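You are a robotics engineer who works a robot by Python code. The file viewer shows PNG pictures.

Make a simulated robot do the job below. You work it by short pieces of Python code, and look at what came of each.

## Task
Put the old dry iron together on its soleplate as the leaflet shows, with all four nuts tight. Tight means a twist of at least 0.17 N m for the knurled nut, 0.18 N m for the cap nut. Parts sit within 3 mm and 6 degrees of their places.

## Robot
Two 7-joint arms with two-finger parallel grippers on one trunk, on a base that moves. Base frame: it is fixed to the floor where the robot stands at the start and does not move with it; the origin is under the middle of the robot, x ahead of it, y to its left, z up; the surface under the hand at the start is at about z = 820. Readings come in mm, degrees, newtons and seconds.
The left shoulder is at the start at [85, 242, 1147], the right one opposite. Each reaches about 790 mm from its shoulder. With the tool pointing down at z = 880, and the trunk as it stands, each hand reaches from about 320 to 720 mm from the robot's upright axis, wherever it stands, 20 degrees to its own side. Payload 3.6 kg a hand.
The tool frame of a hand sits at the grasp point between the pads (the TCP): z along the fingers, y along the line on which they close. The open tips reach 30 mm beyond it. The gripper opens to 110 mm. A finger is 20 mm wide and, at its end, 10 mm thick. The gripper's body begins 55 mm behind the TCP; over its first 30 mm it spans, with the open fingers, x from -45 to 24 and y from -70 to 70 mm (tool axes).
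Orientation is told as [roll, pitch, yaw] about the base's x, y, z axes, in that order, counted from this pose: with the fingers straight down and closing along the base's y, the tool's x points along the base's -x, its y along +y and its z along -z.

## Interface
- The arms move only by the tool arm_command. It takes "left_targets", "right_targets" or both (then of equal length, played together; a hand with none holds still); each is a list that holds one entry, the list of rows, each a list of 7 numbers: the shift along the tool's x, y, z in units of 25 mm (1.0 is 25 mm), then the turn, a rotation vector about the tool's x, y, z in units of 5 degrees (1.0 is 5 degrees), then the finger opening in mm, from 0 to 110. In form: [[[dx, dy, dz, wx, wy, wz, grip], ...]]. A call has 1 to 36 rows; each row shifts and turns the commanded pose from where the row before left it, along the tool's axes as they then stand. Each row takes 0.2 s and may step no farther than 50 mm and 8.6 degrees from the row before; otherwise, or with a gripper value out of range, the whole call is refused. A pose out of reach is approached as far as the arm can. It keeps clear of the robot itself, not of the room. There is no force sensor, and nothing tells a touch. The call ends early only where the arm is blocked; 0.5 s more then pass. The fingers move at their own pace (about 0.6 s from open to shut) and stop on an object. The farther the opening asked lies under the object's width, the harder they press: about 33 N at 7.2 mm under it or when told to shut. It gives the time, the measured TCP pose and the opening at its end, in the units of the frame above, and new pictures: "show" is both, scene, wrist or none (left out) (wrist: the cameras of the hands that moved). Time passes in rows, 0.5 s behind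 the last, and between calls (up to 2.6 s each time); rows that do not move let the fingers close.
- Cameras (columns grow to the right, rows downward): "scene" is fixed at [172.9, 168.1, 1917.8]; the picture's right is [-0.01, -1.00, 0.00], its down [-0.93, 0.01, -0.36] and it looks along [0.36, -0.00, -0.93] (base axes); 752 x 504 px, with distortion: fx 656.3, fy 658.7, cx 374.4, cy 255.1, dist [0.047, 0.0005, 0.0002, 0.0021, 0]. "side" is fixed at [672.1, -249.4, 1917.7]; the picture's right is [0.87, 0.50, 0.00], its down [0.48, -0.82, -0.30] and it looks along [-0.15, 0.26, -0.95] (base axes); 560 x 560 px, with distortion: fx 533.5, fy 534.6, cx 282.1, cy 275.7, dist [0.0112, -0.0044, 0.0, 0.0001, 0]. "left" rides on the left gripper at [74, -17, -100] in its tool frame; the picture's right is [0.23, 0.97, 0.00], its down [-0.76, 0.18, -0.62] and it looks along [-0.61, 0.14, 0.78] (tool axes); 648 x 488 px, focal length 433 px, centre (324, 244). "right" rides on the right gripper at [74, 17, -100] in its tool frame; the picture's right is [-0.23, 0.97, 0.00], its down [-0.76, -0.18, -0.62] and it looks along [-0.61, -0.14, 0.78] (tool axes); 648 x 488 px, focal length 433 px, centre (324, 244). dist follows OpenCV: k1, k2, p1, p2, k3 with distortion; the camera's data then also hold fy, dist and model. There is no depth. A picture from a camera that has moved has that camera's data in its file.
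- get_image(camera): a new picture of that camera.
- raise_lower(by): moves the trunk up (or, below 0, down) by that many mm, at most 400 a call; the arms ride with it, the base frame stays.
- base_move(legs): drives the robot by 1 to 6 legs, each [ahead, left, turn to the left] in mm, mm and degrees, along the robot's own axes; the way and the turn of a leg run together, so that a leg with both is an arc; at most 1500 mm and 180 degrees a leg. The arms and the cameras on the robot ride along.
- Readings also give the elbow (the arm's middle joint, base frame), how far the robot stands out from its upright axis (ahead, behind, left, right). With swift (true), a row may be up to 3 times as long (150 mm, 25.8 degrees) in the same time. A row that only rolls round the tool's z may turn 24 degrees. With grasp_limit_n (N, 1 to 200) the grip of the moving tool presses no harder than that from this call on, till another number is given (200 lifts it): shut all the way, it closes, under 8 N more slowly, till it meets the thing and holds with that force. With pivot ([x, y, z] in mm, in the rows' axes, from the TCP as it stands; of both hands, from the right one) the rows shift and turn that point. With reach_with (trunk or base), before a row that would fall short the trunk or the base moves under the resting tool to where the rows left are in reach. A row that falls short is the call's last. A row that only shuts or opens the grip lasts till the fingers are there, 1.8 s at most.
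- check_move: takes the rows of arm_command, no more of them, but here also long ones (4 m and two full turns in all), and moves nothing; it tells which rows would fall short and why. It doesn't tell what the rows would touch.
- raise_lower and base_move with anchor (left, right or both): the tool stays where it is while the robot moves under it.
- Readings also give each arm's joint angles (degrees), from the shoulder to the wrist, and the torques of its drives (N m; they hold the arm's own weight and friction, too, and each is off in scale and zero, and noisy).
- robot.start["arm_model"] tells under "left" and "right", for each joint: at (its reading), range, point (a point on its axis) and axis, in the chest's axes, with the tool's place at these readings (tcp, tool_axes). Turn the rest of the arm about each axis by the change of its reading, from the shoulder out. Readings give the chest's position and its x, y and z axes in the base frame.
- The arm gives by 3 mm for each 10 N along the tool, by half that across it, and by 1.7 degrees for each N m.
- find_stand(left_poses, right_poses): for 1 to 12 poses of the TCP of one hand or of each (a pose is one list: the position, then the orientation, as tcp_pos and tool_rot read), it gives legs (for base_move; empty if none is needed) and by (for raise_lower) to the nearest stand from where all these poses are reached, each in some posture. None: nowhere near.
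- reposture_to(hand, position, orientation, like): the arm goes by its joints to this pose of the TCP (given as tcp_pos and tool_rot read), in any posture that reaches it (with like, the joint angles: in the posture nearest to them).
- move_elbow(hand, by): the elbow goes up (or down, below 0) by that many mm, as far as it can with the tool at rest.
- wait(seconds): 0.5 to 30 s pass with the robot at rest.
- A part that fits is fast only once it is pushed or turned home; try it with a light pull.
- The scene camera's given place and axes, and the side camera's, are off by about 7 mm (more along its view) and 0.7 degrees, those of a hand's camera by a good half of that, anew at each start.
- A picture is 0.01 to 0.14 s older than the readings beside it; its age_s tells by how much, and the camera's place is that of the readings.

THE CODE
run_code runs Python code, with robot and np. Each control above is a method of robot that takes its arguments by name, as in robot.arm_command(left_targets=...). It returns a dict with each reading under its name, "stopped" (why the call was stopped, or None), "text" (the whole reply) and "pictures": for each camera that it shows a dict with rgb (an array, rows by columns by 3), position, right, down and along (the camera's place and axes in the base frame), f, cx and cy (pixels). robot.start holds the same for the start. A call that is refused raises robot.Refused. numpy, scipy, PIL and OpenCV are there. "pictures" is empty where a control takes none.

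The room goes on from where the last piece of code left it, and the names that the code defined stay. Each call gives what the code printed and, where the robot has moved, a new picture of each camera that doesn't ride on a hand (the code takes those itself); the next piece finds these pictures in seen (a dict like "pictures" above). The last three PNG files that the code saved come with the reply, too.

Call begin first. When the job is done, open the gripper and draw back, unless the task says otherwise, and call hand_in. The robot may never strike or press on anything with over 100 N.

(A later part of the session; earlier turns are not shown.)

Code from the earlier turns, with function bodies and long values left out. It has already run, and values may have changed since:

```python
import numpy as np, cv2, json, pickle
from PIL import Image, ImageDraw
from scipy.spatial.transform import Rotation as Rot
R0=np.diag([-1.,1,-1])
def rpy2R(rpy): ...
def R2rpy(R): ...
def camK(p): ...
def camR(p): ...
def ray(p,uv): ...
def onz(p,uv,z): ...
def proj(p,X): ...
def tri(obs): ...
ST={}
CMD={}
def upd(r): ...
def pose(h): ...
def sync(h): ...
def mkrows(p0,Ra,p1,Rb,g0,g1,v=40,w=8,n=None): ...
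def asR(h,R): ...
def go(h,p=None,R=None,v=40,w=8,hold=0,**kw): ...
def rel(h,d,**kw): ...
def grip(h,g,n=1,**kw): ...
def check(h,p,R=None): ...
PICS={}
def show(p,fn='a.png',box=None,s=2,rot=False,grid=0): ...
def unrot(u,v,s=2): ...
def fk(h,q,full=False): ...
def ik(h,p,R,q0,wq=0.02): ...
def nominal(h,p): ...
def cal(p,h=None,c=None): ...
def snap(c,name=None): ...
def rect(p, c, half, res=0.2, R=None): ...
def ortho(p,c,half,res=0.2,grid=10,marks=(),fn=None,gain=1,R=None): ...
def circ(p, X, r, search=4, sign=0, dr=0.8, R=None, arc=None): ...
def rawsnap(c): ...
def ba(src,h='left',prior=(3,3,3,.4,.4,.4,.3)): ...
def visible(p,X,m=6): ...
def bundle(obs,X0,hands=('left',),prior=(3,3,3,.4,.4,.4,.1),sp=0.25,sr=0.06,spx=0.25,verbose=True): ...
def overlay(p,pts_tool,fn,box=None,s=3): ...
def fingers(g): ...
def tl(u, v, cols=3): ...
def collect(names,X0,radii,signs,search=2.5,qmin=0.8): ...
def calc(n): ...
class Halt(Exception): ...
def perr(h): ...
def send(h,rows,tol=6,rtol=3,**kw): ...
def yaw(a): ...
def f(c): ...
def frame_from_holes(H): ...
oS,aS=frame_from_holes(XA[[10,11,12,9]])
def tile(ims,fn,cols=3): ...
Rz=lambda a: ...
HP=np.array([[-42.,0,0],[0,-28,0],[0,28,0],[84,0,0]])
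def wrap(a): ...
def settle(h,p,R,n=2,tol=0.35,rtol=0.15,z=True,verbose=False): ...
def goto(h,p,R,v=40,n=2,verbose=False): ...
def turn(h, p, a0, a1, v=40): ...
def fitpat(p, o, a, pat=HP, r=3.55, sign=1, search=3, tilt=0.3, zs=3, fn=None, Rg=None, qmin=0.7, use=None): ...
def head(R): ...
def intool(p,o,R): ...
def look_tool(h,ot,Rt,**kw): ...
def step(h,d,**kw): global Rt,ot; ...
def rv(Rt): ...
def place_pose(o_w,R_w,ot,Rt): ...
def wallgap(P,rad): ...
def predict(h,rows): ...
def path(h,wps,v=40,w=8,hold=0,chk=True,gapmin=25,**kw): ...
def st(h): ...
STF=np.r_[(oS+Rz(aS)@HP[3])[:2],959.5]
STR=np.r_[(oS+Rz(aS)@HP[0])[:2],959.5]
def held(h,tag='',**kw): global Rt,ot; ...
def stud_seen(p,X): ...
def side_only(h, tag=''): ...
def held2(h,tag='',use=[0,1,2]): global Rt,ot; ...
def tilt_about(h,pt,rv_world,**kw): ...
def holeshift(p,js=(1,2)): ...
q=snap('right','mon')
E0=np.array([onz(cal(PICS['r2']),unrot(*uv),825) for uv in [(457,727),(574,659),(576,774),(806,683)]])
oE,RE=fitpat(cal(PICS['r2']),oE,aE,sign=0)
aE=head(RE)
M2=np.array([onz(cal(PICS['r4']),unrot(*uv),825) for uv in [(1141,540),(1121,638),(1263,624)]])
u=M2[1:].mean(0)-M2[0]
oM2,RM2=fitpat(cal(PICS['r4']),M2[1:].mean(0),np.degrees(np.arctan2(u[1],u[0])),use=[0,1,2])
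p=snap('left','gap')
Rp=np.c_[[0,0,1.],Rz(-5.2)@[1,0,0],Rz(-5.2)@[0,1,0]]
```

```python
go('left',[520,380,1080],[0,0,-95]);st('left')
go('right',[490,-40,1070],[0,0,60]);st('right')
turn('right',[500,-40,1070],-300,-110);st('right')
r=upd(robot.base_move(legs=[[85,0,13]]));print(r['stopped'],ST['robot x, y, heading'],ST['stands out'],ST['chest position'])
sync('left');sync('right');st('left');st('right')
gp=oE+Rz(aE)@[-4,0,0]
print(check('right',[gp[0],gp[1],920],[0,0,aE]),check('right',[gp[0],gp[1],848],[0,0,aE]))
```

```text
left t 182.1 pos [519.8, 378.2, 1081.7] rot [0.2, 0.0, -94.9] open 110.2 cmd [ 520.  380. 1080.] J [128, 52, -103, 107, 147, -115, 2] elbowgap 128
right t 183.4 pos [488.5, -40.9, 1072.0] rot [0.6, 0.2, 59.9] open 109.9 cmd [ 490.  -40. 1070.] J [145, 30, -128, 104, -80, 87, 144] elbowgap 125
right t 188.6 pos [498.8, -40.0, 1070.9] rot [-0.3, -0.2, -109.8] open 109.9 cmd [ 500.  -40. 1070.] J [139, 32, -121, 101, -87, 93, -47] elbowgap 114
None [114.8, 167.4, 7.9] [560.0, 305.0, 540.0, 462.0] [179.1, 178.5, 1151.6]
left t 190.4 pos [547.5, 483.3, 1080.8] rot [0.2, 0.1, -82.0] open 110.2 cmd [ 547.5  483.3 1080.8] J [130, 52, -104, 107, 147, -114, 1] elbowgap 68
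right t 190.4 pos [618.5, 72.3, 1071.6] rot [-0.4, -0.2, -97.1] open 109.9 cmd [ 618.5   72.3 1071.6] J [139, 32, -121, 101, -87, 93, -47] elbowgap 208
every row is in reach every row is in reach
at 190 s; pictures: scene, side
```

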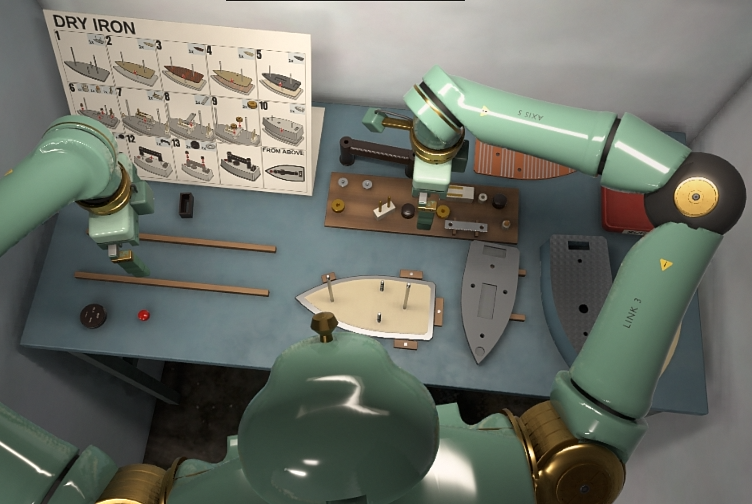

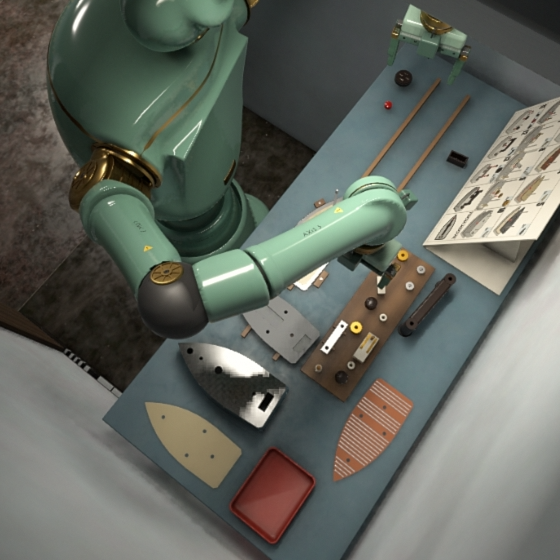

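```python
print(onz(cal(PICS['r2']),[unrot(400,600),unrot(800,548),unrot(1243,492)],820))
# room corner (back wall / right wall) from two views
a=PICS['prof'];v1=ray(a,[unrot(388,278),unrot(255,840)]);print(a['position'],v1)
for vv in v1:
    for x in(860,880,900,920):
        s=(x-a['position'][0])/vv[0];P=a['position']+s*vv;print(P,'wall y',-425-0.1*(x-275))
```

```text
[[ 887.77  -64.05  820.  ]
 [ 867.86 -241.91  820.  ]
 [ 843.68 -447.09  820.  ]]
[ 461.97  274.94 1083.95] [[ 0.44 -0.85  0.29]
 [ 0.44 -0.85 -0.3 ]]
[ 860.   -484.28 1343.02] wall y -483.5
[ 880.   -522.42 1356.04] wall y -485.5
[ 900.   -560.57 1369.05] wall y -487.5
[ 920.   -598.72 1382.07] wall y -489.5
[ 860.   -494.84  811.64] wall y -483.5
[ 880.   -533.52  797.96] wall y -485.5
[ 900.   -572.2   784.28] wall y -487.5
[ 920.   -610.87  770.59] wall y -489.5
at 190 s; pictures: none, as the robot has not moved
```

```python
def wallgap(P,rad):
    x,y=P[0],P[1]
    return min(y-(-425-0.1*(x-275)),(835-0.093*x)-y,(912+0.115*y)-x)-rad
go('right',[760,-100,980],[0,0,aE],v=30);st('right')
go('right',[gp[0],gp[1],890],[0,0,aE],v=15,hold=1);st('right')
settle('right',[gp[0],gp[1],890],[0,0,aE],n=1,verbose=True)
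p=snap('right','e1');o,R=fitpat(p,oE,aE,sign=0,fn='b.png');ot,Rt=intool(p,o,R);print(ot,rv(Rt));show(p,'a.png',s=2)
```

```text
right t 192.7 pos [760.0, -100.7, 979.0] rot [-0.2, 0.0, -97.6] open 109.9 cmd [ 760. -100.  980.] J [121, 39, -126, 66, -93, 92, -83] elbowgap 178
right t 194.7 pos [796.2, -125.4, 890.1] rot [-0.1, -0.1, -97.6] open 109.9 cmd [ 795.75 -125.25  890.  ] J [105, 33, -124, 46, -89, 85, -92] elbowgap 217
 err [-0.45  0.15 -0.1 ] [ 0.09 -0.11  0.17]
 end [-0.35  0.25  0.  ] [ 0.09 -0.11  0.17]
 fit n 4 o [ 796.39 -128.73  824.35] head -97.48 tilt [-0.01 -0.11] rms 0.02
[-3.05  0.83 65.65] [-0.21  0.11 -0.12]
at 195 s; pictures: scene, side, b.png, a.png
```

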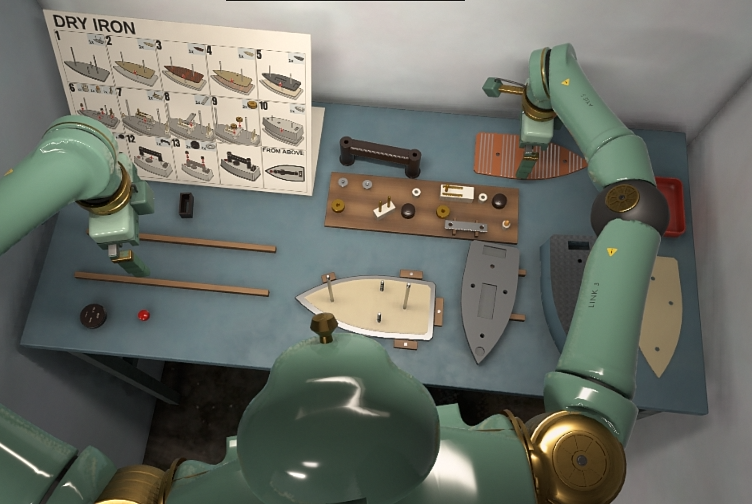

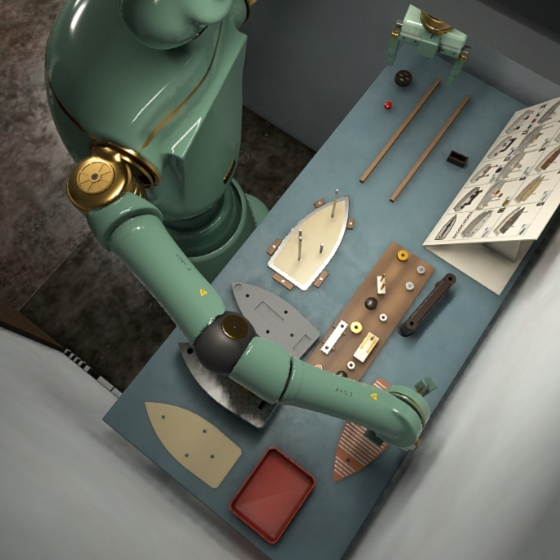

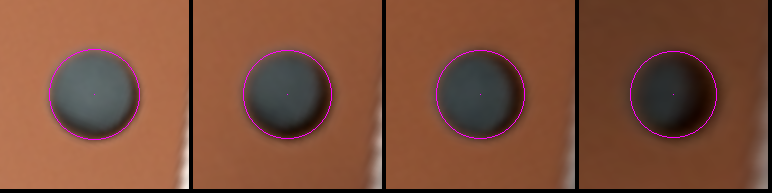

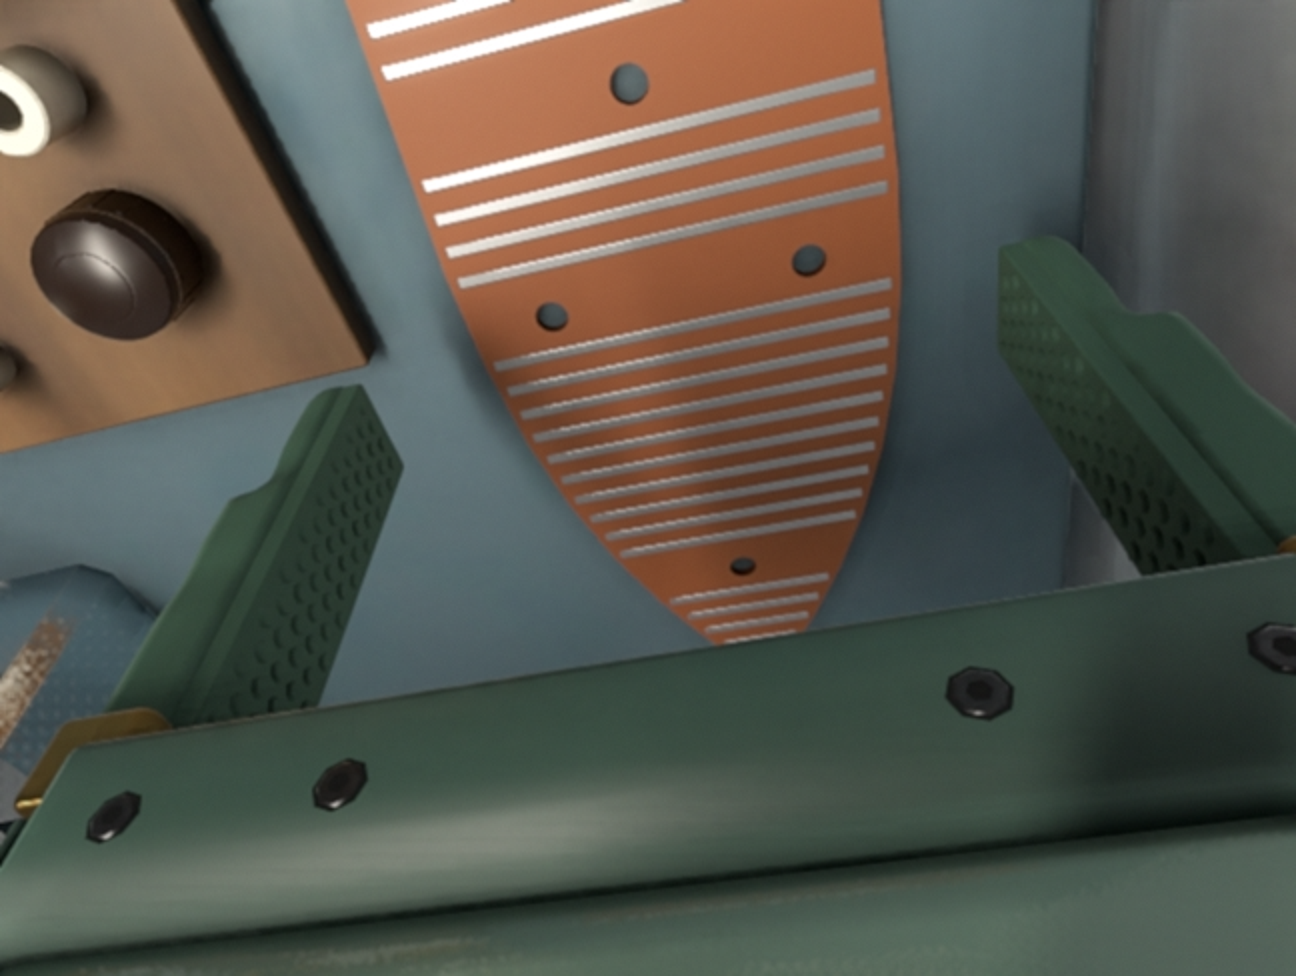

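```python
print(onz(p,(182,181),826))
def stept(h,des,v=8,rot=True,**kw):
    # move so that the pattern's origin comes to des in the tool frame
    global ot,Rt
    M=CMD[h][1];d=M@(ot-np.array(des,float));dR=np.eye(3)
    if rot: dR=Rz(-rv(Rt)[2]) if abs(rv(Rt)[2])>0.15 else dR
    go(h,CMD[h][0]+d,dR@M,v=v,hold=1,chk=False)
    ot,Rt,p=look_tool(h,np.array(des,float),Rt,**kw)
    print('cmd',CMD[h][0],'read',pose(h)[0],'in',ot,rv(Rt),'tq',ST[h+'_joint torques'][:4]);return p
grip('right',105)
p=stept('right',[-4,0,40],sign=0)
p=stept('right',[-4,0,30],sign=0)
for i in range(5):
    rel('right',[0,0,-1],hold=1,chk=False);z0=ot[2];ot,Rt,p=look_tool('right',ot-[0,0,1],Rt,sign=0);print(CMD['right'][0],ot,rv(Rt),ST['right_joint torques'][:4])
    if z0-ot[2]<0.35 and ot[2]<28: break
show(p,'a.png',s=2)
```

```text
[ 725.16 -119.68  826.  ]
cmd [ 796.29 -124.22  864.25] read [ 795.7 -125.9  864.2] in [-3.71  0.34 40.81] [-0.03  0.09  0.21] tq [16.79, 0.73, 3.07, -2.44]
cmd [ 796.68 -123.96  853.45] read [ 796.1 -126.8  853.5] in [-3.83  0.1  29.67] [0.01 0.09 0.19] tq [16.9, 0.1, 3.6, -2.56]
[ 796.68 -123.96  852.45] [-3.96 -0.43 28.85] [-0.01  0.1   0.19] [16.9, 0.68, 2.85, -2.83]
[ 796.68 -123.96  851.45] [-4.05  0.08 28.19] [0.02 0.1  0.23] [16.57, 0.8, 3.49, -2.23]
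[ 796.68 -123.96  850.45] [-4.13 -0.43 26.68] [0.04 0.06 0.19] [16.23, 0.03, 2.51, -2.92]
[ 796.68 -123.96  849.45] [-4.14 -0.09 26.57] [0.03 0.04 0.2 ] [15.66, 0.85, 3.17, -2.17]
at 200 s; pictures: scene, side, a.png
```

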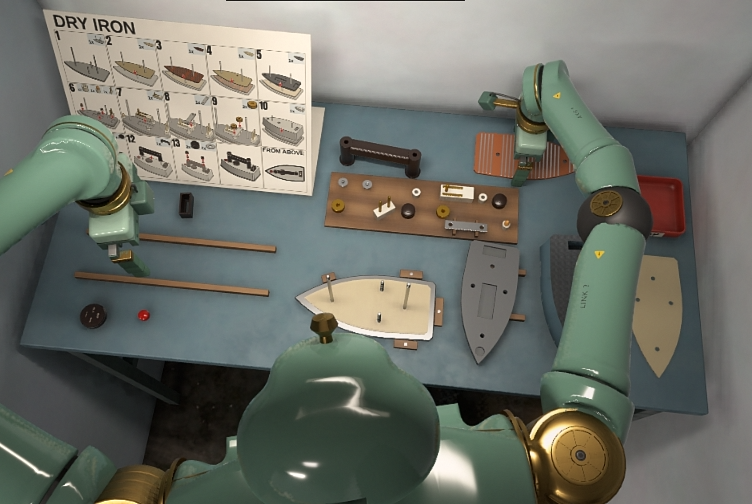

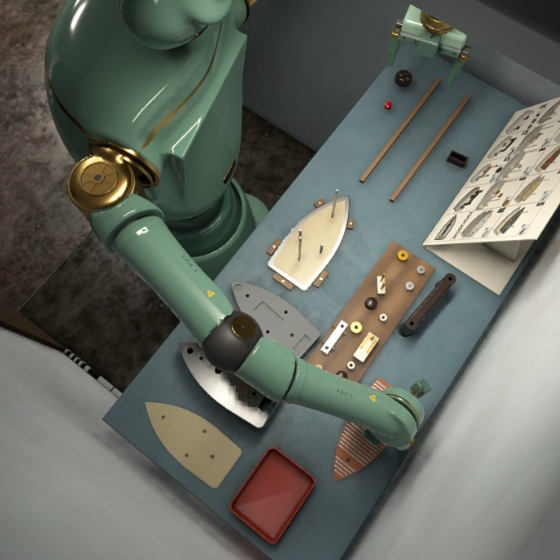

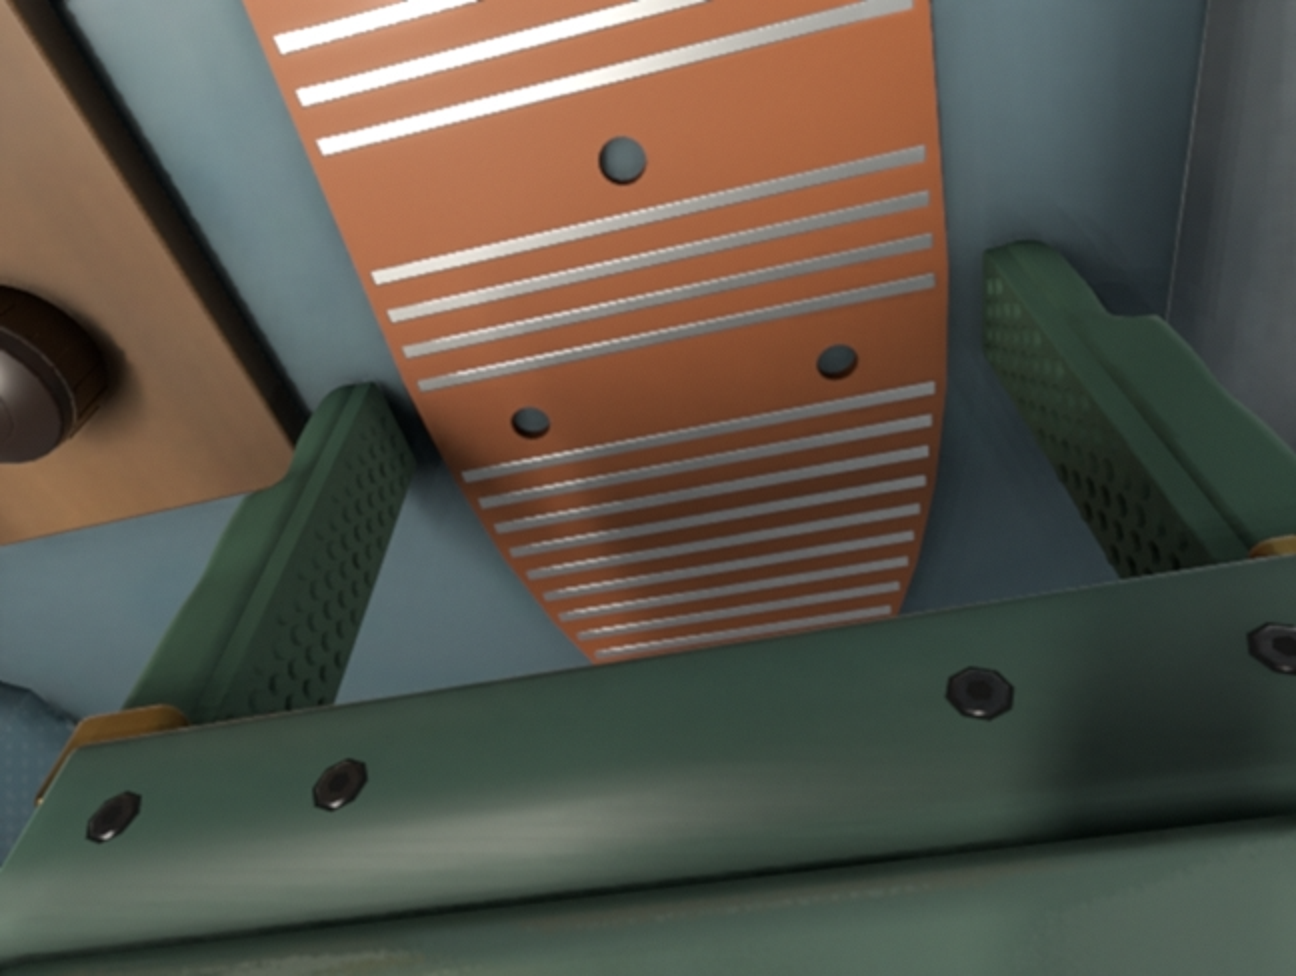

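```python
rel('right',[0,0,0.6],hold=0,chk=False)
grip('right',0,1,grasp_limit_n=20);st('right')
ot,Rt,p=look_tool('right',ot,Rt,sign=0,tilt=3);print(ot,rv(Rt))
rel('right',[0,0,20],v=7,hold=1);st('right')
ot,Rt,p=look_tool('right',ot,Rt,sign=0,tilt=3);print(ot,rv(Rt))
rel('right',[-15,0,80],v=15,hold=1);st('right')
ot,Rt,p=look_tool('right',ot,Rt,sign=0,tilt=3);print(ot,rv(Rt));show(p,'a.png',s=1.5)
```

```text
right t 201.1 pos [796.6, -124.6, 850.6] rot [0.1, 0.0, -97.6] open 93.2 cmd [ 796.68 -123.96  850.05] J [100, 31, -122, 41, -88, 82, -93] elbowgap 226
[-4.36  0.03 26.51] [ 0.07  0.02 -0.18]
right t 202.2 pos [797.0, -125.4, 869.2] rot [0.0, 0.0, -97.6] open 93.2 cmd [ 796.68 -123.96  870.05] J [102, 32, -122, 43, -89, 84, -92] elbowgap 219
[-4.37  0.02 26.39] [-0.03 -0.   -0.24]
right t 203.8 pos [780.4, -125.0, 950.9] rot [0.1, 0.0, -97.6] open 93.2 cmd [ 781.68 -123.96  950.05] J [114, 38, -125, 56, -92, 90, -89] elbowgap 188
[-4.37  0.03 26.56] [-0.31  0.07 -0.28]
at 204 s; pictures: scene, side, a.png
```

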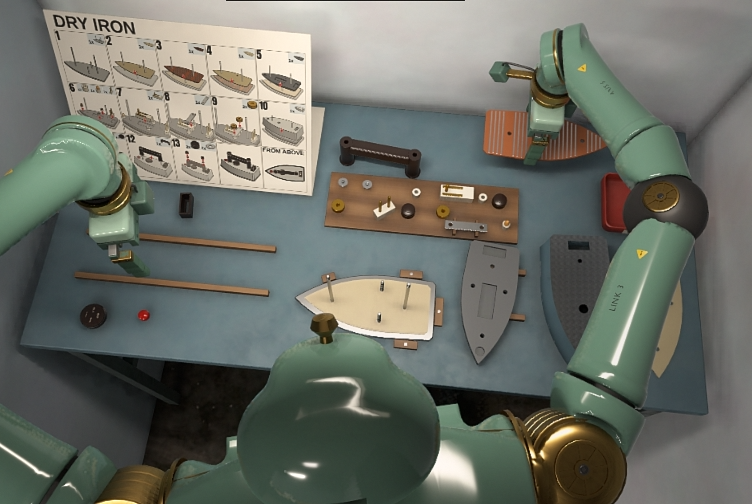

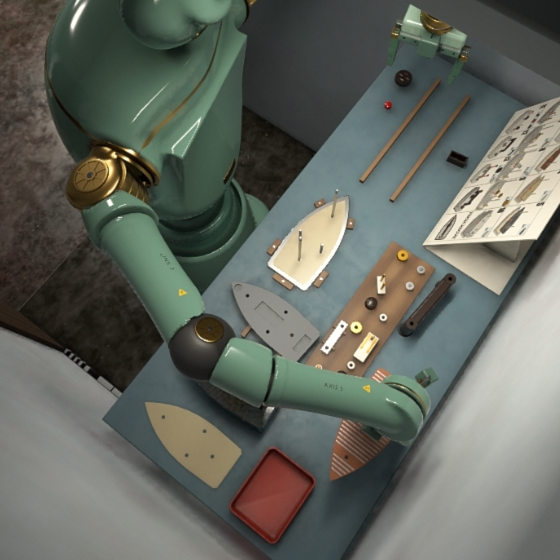

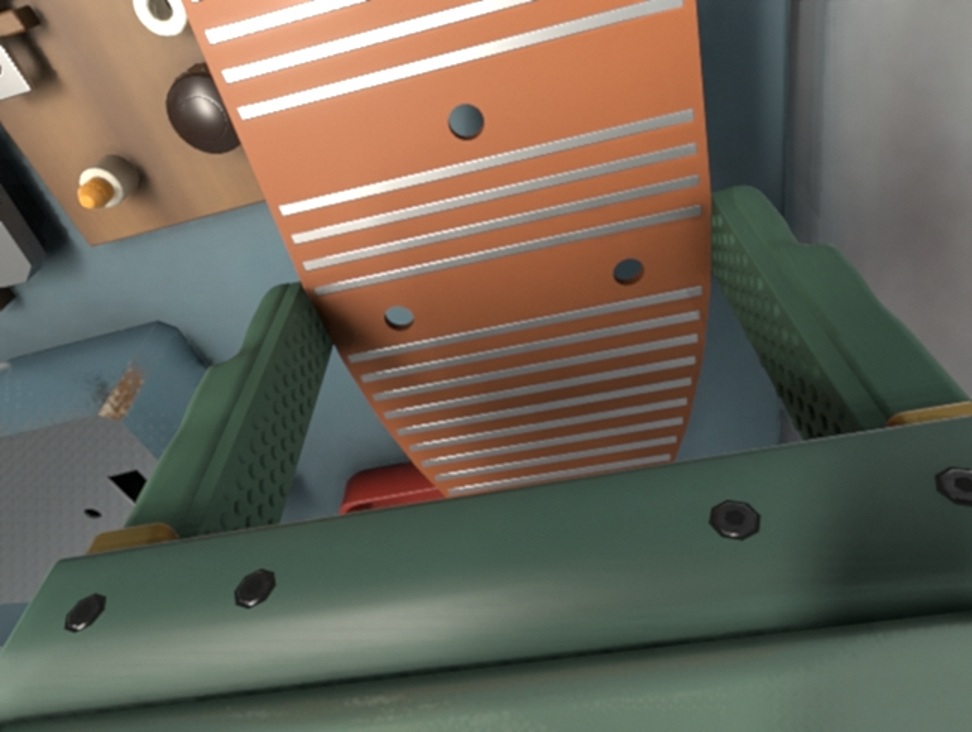

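```python
go('right',[640,20,1025],[0,0,aE],v=20);st('right')
path('right',[([620,60,1025],[0,0,-190]),([560,110,1025],[0,0,aS])],v=20,w=6);st('right')
go('left',[560,385,1010],[0,-28,-105]);st('left')
ot,Rt,p=look_tool('right',ot,Rt,sign=0,tilt=3);print(ot,rv(Rt))
Rt_l=Rot.from_rotvec([0,0,rv(Rt)[2]],degrees=True).as_matrix()@R0
P,M=place_pose(np.r_[oS[:2],975],Rz(aS),ot,Rt_l);print(P,R2rpy(M))
go('right',P+[0,0,12],M,v=20)
goto('right',P,M,v=6,n=1,verbose=True);st('right')
p=held('right',sign=0,use=[0,1,2])
q=snap('left','mon');show(q,'b.png',s=2,rot=True)
```

```text
right t 206.4 pos [640.2, 18.3, 1023.6] rot [0.1, -0.1, -97.6] open 93.2 cmd [ 640.   20. 1025.] J [130, 42, -117, 102, -99, 95, -50] elbowgap 161
right t 212.9 pos [559.5, 108.0, 1024.5] rot [0.3, 0.4, 83.6] open 93.2 cmd [ 560.  110. 1025.] J [122, 34, -102, 114, -104, 101, 150] elbowgap 210
left t 214.4 pos [558.7, 385.7, 1009.6] rot [0.4, -28.2, -105.2] open 110.2 cmd [ 560.  385. 1010.] J [105, 49, -90, 103, 145, -93, -32] elbowgap 74
[-4.37  0.02 26.62] [-0.36  0.1  -0.24]
[ 503.02  135.22 1001.62] [ 0.    0.   83.55]
 err [ 0.12 -0.18 -0.18] [ 0.19 -0.12  0.15]
 end [1.32 1.22 0.72] [ 0.19 -0.12  0.15]
right t 216.8 pos [501.7, 134.0, 1000.9] rot [0.1, 0.2, 83.4] open 93.2 cmd [ 503.14  135.05 1001.43] J [119, 30, -100, 123, -107, 97, 166] elbowgap 233
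 cmdz 1001.4 in [-4.34  0.   26.62] [-0.36  0.1  -0.23] world [ -1.36  -1.34 974.27] -0.16 open 93.2 tq [11.46, 0.55, 5.83, -1.39]
at 217 s; pictures: scene, side, b.png
```

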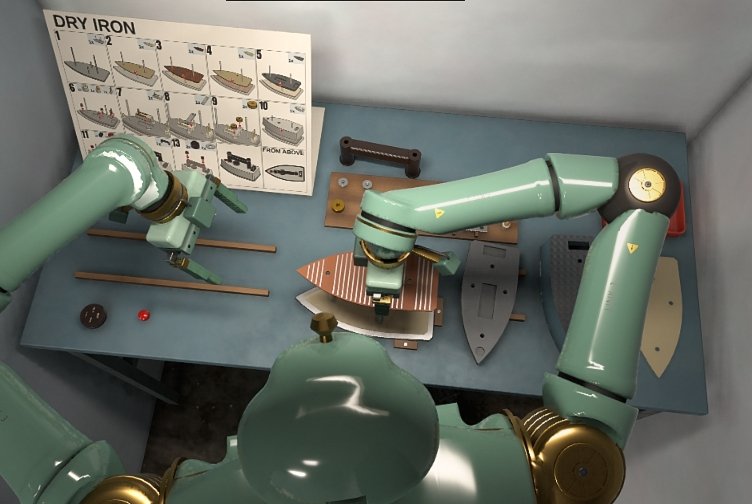

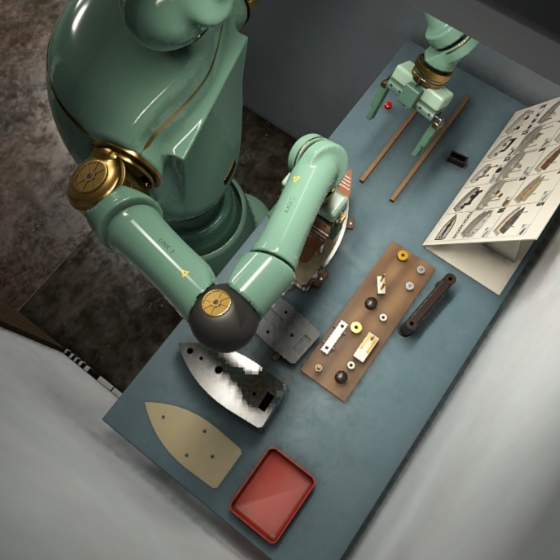

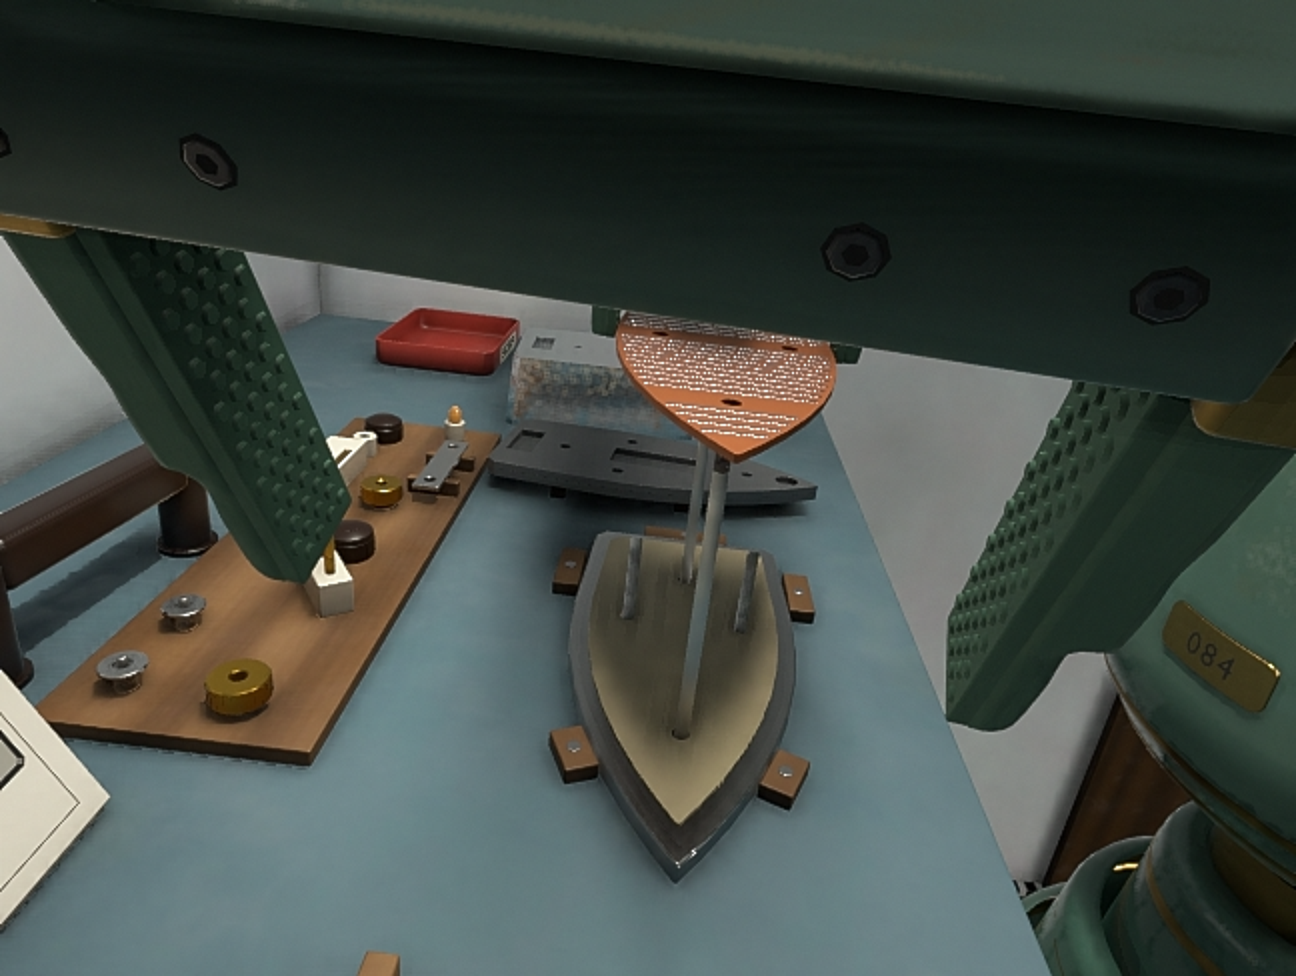

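```python
print(check('right',[503,135,860]))
def vplane(p,X,half,res=0.1,grid=2,gain=1.3):
    # upright plane through X that faces the camera; up = z, left = camera's left
    d=X-p['position'];d[2]=0;d/=np.linalg.norm(d);l=np.cross([0,0,1.],d)
    return ortho(p,X,half,res,grid,R=np.c_[[0,0,1.],l,d],gain=gain),l
def shaft(p,X,z0,z1,r=3.0):
    # sideways offset (to the camera's left) of an upright shaft of radius r near X
    d=X-p['position'];d[2]=0;d/=np.linalg.norm(d);l=np.cross([0,0,1.],d)
    im=rect(p,np.r_[X[:2],(z0+z1)/2],((z1-z0)/2,r+4),0.05,np.c_[[0,0,1.],l,d]).astype(float)
    g=np.linalg.norm(np.gradient(cv2.GaussianBlur(im,(0,0),2),axis=1),axis=2);g=np.median(g,0)
    y=(r+4)-np.arange(len(g))*0.05;best=None
    sh=np.arange(-2.5,2.5,0.025);sc=[np.sqrt(np.interp(s+r,y[::-1],g[::-1])*np.interp(s-r,y[::-1],g[::-1])) for s in sh]
    return sh[np.argmax(sc)],l
def sight(h,mon,sign,r=3.55):
    p=held(h,sign=sign,use=[0,1,2],qmin=0.5);t,M=p['tcp'];ow=t+M@ot;Rw=M@Rt
    Hr=ow+Rw@HP[0];Hf=ow+Rw@HP[3]
    I1=ortho(p,STR,7,0.03,1,[(STR[0],STR[1],2)],gain=1.8)
    Y,rr,qq=circ(p,STR,2.0,search=2.5,dr=0.5)
    print('rear: stud seen',Y[:2],round(qq,2),'hole',Hr,'move',(Y-Hr)[:2])
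    q=snap(mon,'mon');s,l=shaft(q,STF,890,925);Yf,rr,qq=circ(q,Hf,r,search=4,sign=sign)
    u=proj(q,Yf);v=ray(q,u)[0];d=np.cross(l,[0,0,1.]);Pf=q['position']+v*((STF-q['position'])@d)/(v@d)
    print('front: shaft %.2f hole %.2f z %.1f q %.2f move'%(s,(Pf-STF)@l,Pf[2],qq),(s-(Pf-STF)@l)*l[:2])
    I2,_=vplane(q,STF+[0,0,-8],(23,12),0.1)
    tile([I1,I2],'a.png',2)
rel('right',[0.6,0.6,-9.3],v=4,hold=1,chk=False)
sight('right','left',0)
```

```text
every row is in reach
 cmdz 992.1 in [-4.3  -0.04 26.59] [-0.57 -0.02 -0.42] world [  0.78  -0.88 965.19] 0.03 open 93.2 tq [11.45, 0.43, 5.77, -1.16]
rear: stud seen [499.23  97.19] 0.96 hole [499.75  96.93 965.32] move [-0.52  0.26]
front: shaft 0.35 hole 1.06 z 965.3 q 0.90 move [-0.69  0.13]
at 218 s; pictures: scene, side, a.png
```

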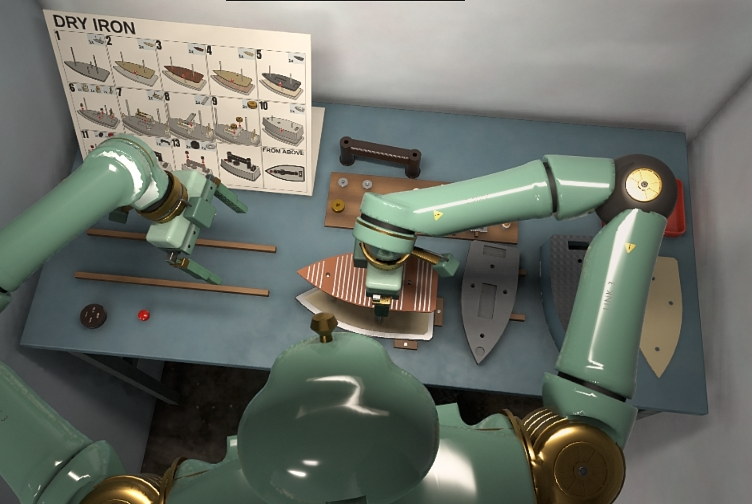

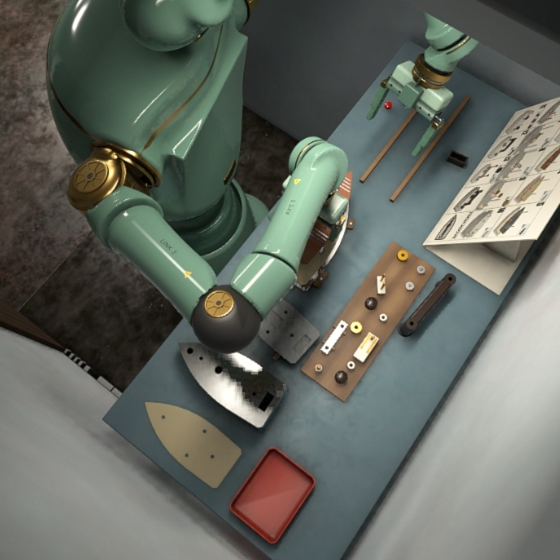

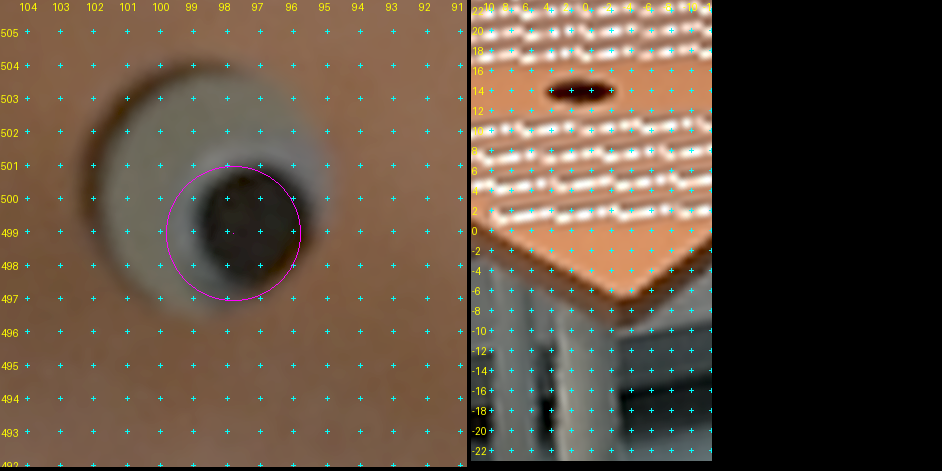

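```python
lib8=r'''
OFF={'left':np.zeros(3),'right':np.zeros(3)};AOFF={'left':np.zeros(3),'right':np.zeros(3)};FRESH={'left':True,'right':True}
def sync(h): CMD[h]=pose(h);OFF[h]=np.zeros(3);AOFF[h]=np.zeros(3)
def send(h,rows,tol=6,rtol=3,**kw):
    r=None
    for i in range(0,len(rows),36):
        r=upd(robot.arm_command(**{h+'_targets':[rows[i:i+36]]},**kw))
        if r['stopped']:
            print('STOPPED:',r['stopped'],'wanted',CMD[h][0]); sync(h); st(h); raise Halt()
        for k in r:
            if 'out of reach' in k: print(k,r[k]); sync(h); st(h); raise Halt()
    e,a=perr(h)
    A=np.array(rows);dist=np.linalg.norm(A[:,:3],axis=1).sum()*25+np.linalg.norm(A[:,3:6],axis=1).sum()*5*2
    if dist>0.2:
        g=min(0.9,0.28+dist/250);OFF[h]=OFF[h]+g*(e-OFF[h]);AOFF[h]=AOFF[h]+max(g,0.5)*(a-AOFF[h])
    if np.linalg.norm(e)>tol or np.linalg.norm(a)>rtol:
        print('OFF by',e,a);st(h)
        raise Halt()
    return r
def est(h): return CMD[h][0]+OFF[h],Rot.from_rotvec(AOFF[h],degrees=True).as_matrix()@CMD[h][1]
def snap(c,name=None,raw=False):
    r=robot.get_image(camera=c);p=r['pictures'][c]
    if c in('left','right'):
        p['tcp']=pose(c) if raw else est(c);p['hand']=c;p['open']=ST[c+'_opening']
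        p=cal(p)
    if name: PICS[name]=p
    return p
def aim(h,p,R=None,v=40,w=8,hold=1,chk=True,**kw):
    # go so that the estimated true pose comes to p,R
    R=est(h)[1] if R is None else asR(h,R)
    return go(h,np.array(p,float)-OFF[h],Rot.from_rotvec(-AOFF[h],degrees=True).as_matrix()@R,v=v,w=w,hold=hold,chk=chk,**kw)
'''
open('lib8.py','w').write(lib8); exec(lib8)
for h in('left','right'): OFF[h],AOFF[h]=perr(h)
OFF['right']=np.array([-0.3,-0.9,-0.4])
def thread(h,steps,sign,gain=0.6,v=3,slip=1.0,d0=(0,0)):
    corr=np.array(d0,float)
    for dz in steps:
        rel(h,[corr[0],corr[1],-dz],v=v,hold=1,chk=False)
        p=snap(h);t,M=p['tcp'];ow=t+M@ot;Rw=M@Rt;out=[]
        for j in(1,2):
            X=ow+Rw@HP[j];Y,rr,q=circ(p,X,3.55,search=2.5,sign=sign)
            if q>0.7: out.append((M.T@(Y-X))[:2])
        corr=np.zeros(2);s=None
        if visible(p,STR,m=25):
            Y,rr,q=circ(p,STR,2.0,search=2.5,dr=0.5)
            if q>0.7:
                s=(Y-(ow+Rw@HP[0]))[:2];corr=np.clip(gain*s,-0.5,0.5)
        print('z %.1f'%ow[2],'xy',(ow-oS)[:2],'%.2f'%wrap(head(Rw)-aS),'want',s,'shift',out,'tq',ST[h+'_joint torques'][:4],'dz %.1f'%(pose(h)[0][2]-t[2]))
        if len(out)==0 or min(np.abs(o).max() for o in out)>slip: print('slipped?');return p,False
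    return p,True
p,ok=thread('right',[2,2,2,2,3,4,5,6,8],0,d0=(-0.6,0.26))
q=snap('left','mon');show(q,'b.png',box=(180,40,400,340),s=3,rot=True)
```

```text
z 963.3 xy [-0.08 -0.29] 0.03 want [0.18 0.19] shift [array([-0.  ,  0.01]), array([ 0.11, -0.04])] tq [11.66, 0.57, 6.0, -1.03] dz 0.5
z 961.6 xy [-0.16 -0.17] 0.03 want [-0.88 -0.22] shift [array([-0.  ,  0.01]), array([ 0.13, -0.03])] tq [11.48, 0.04, 5.56, -0.69] dz 0.5
z 959.6 xy [-0.59 -0.53] 0.03 want [0.85 0.84] shift [array([0.  , 0.02]), array([0.16, 0.  ])] tq [11.45, 0.79, 5.53, -1.53] dz 0.2
z 957.6 xy [-0.3   0.02] 0.03 want None shift [array([-0.  ,  0.02]), array([0.16, 0.01])] tq [11.64, 0.55, 5.9, -0.65] dz -0.0
z 954.5 xy [ 0.2  -0.18] 0.03 want [-0.5  -0.43] shift [array([0., 0.]), array([0.18, 0.02])] tq [11.74, 1.21, 5.48, -1.13] dz -0.4
z 950.0 xy [-0.01 -0.54] 0.03 want [0.31 0.56] shift [array([ 0.  , -0.01]), array([0.16, 0.  ])] tq [11.69, 0.57, 5.99, -0.89] dz -1.1
z 945.0 xy [0.16 0.22] 0.03 want [ 0.15 -0.65] shift [array([-0.  ,  0.01]), array([0.18, 0.02])] tq [12.06, 0.84, 5.51, -0.82] dz -0.1
z 939.0 xy [-0.25  0.16] 0.03 want [ 0.21 -0.3 ] shift [array([-0.01,  0.02]), array([0.16, 0.02])] tq [11.46, -0.18, 5.59, -0.93] dz 0.1
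z 931.0 xy [ 0.09 -0.07] 0.03 want [-0.38 -0.12] shift [array([ 0.02, -0.01]), array([0.15, 0.03])] tq [11.7, 0.24, 5.63, -0.52] dz 0.1
at 224 s; pictures: scene, side, b.png
```

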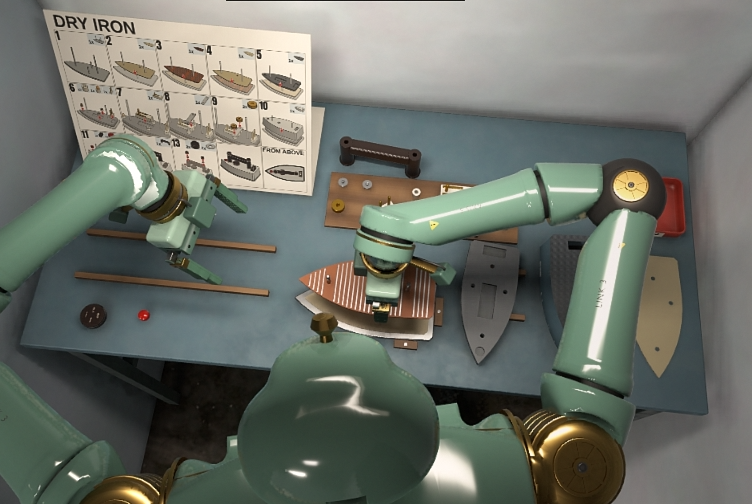

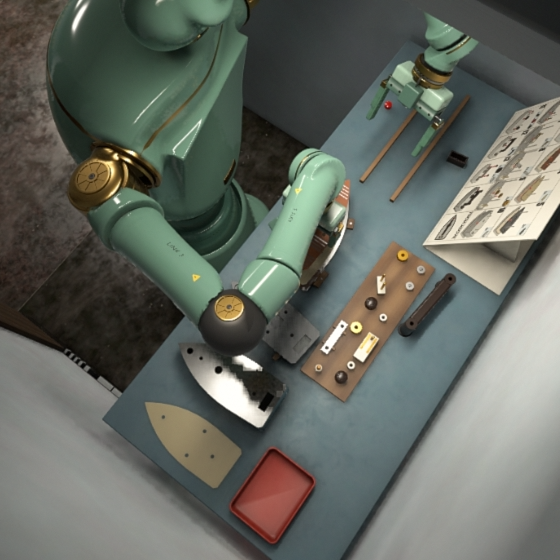

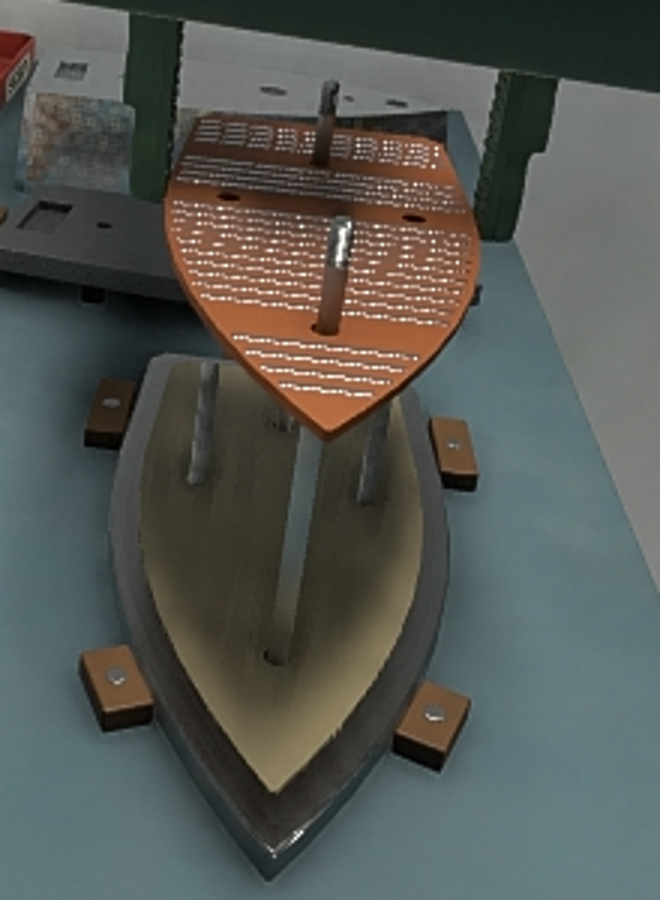

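```python
p,ok=thread('right',[12,12,12,12,4,3,3,3],0,gain=0.3,v=4)
q=snap('left','mon');show(q,'b.png',box=(180,40,400,340),s=3,rot=True);show(p,'a.png',s=1.5)
```

```text
z 919.1 xy [-0.21  0.29] 0.03 want [ 0.02 -0.42] shift [array([ 0.  , -0.02]), array([0.15, 0.06])] tq [11.27, 0.14, 5.73, -0.08] dz 0.1
z 906.7 xy [-0.24 -0.18] 0.03 want [0.19 0.38] shift [array([-0.  , -0.01]), array([0.1 , 0.02])] tq [12.21, 0.95, 5.31, 0.0] dz -0.7
z 895.0 xy [ 0.04 -0.23] 0.03 want [ 0.26 -0.44] shift [array([-0.02,  0.  ]), array([0.02, 0.02])] tq [11.86, -0.04, 5.04, -0.15] dz 0.6
z 883.0 xy [ 0.47 -0.07] 0.03 want [-0.41  0.29] shift [array([-0.1 , -0.05]), array([0.05, 0.02])] tq [12.11, 0.22, 5.71, 0.44] dz -0.2
z 878.7 xy [0.01 0.05] 0.03 want [0.43 0.64] shift [array([-0.24, -0.12]), array([0.08, 0.  ])] tq [11.82, 0.34, 5.43, 0.58] dz -0.6
z 875.8 xy [-0.02  0.29] 0.03 want [ 0.46 -0.23] shift [array([-0.13,  0.28])] tq [12.58, 1.07, 5.89, 0.47] dz 0.3
z 872.9 xy [0.19 0.45] 0.03 want [ 0.47 -0.14] shift [array([0.15, 0.1 ])] tq [12.2, 0.23, 5.88, 0.74] dz 0.2
z 869.9 xy [0.23 0.09] 0.03 want [-0.11  0.71] shift [] tq [11.94, 1.08, 5.79, 0.43] dz 0.1
slipped?
at 232 s; pictures: scene, side, b.png, a.png
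```

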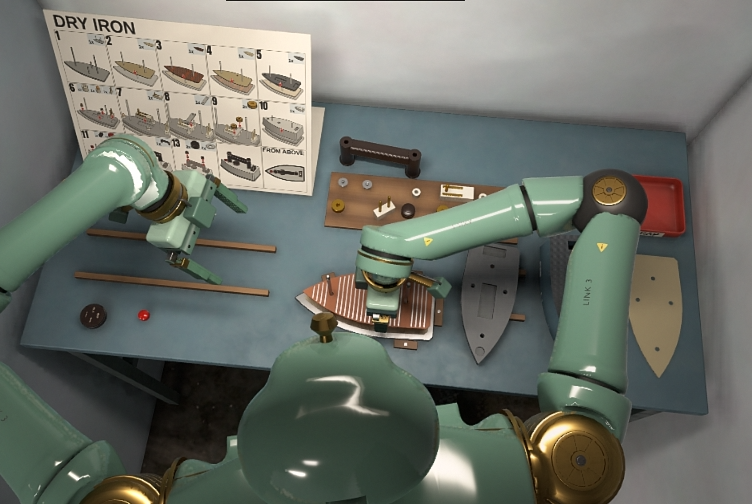

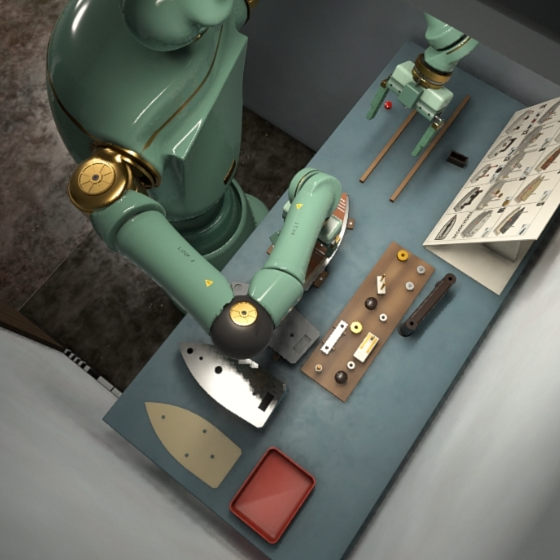

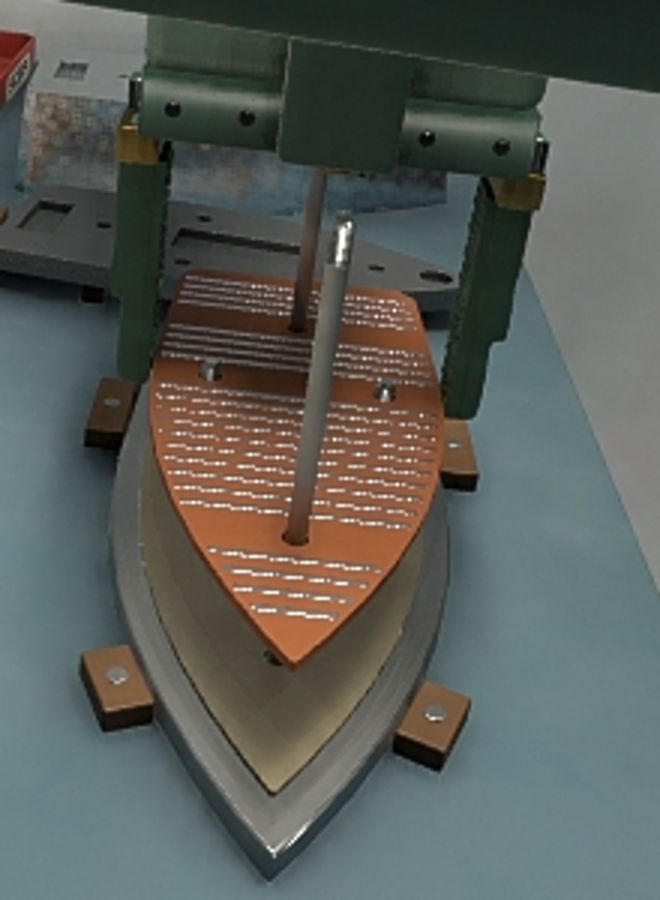

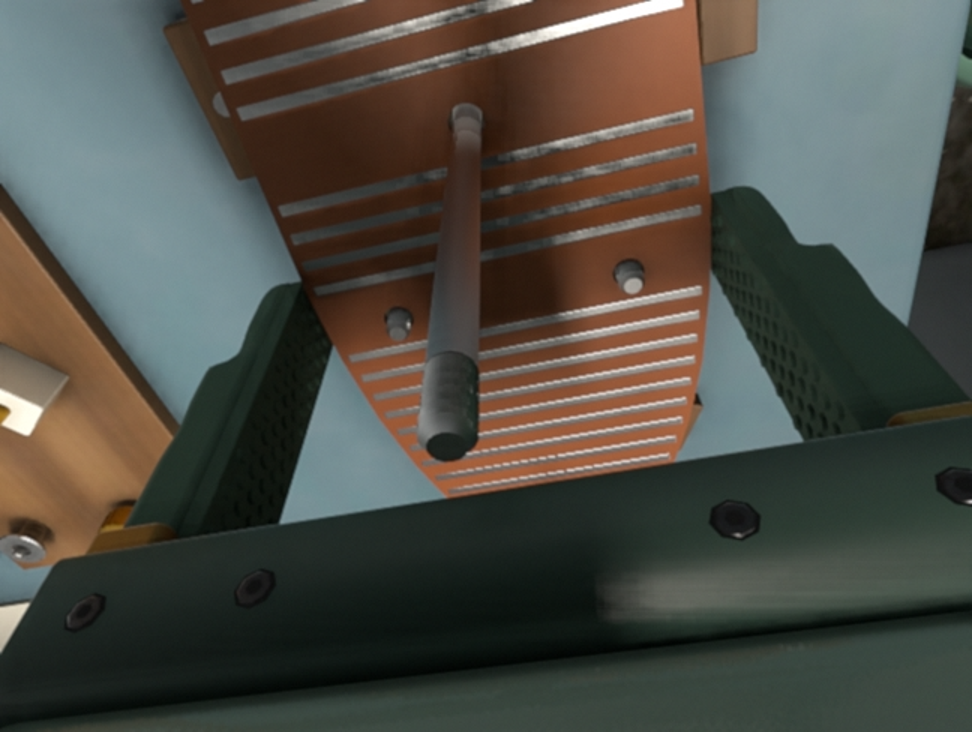

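```python
rel('right',[0,0.2,-30],v=4,hold=1,chk=False);st('right')
for i in range(3):
    rel('right',[0,0,-1.3],hold=1,chk=False);print(CMD['right'][0],pose('right')[0],ST['right_joint torques'][:4])
p0=snap('right')
grip('right',104,2);p1=snap('right')
tile([Image.fromarray(p0['rgb']),Image.fromarray(p1['rgb'])],'a.png',2)
rel('right',[0,0,155],v=15,hold=1);grip('right',110);st('right')
q=snap('left','mon');show(q,'b.png',box=(180,40,400,340),s=3,rot=True)
```

```text
right t 233.5 pos [503.2, 135.7, 865.7] rot [0.1, 0.2, 83.4] open 93.2 cmd [503.78 136.12 867.13] J [100, 28, -108, 121, -125, 89, 172] elbowgap 245
[503.78 136.12 865.83] [501.9 135.  864.5] [11.6, 0.45, 5.85, 1.19]
[503.78 136.12 864.53] [504.  135.1 864.5] [12.02, 0.53, 5.87, 1.17]
[503.78 136.12 863.23] [504.1 135.  863. ] [11.73, 0.82, 5.69, 1.37]
right t 239.4 pos [504.5, 134.1, 1016.7] rot [0.2, -0.3, 83.4] open 110.0 cmd [ 503.78  136.12 1018.23] J [116, 31, -94, 123, -108, 103, 163] elbowgap 227
at 239 s; pictures: scene, side, a.png, b.png
```

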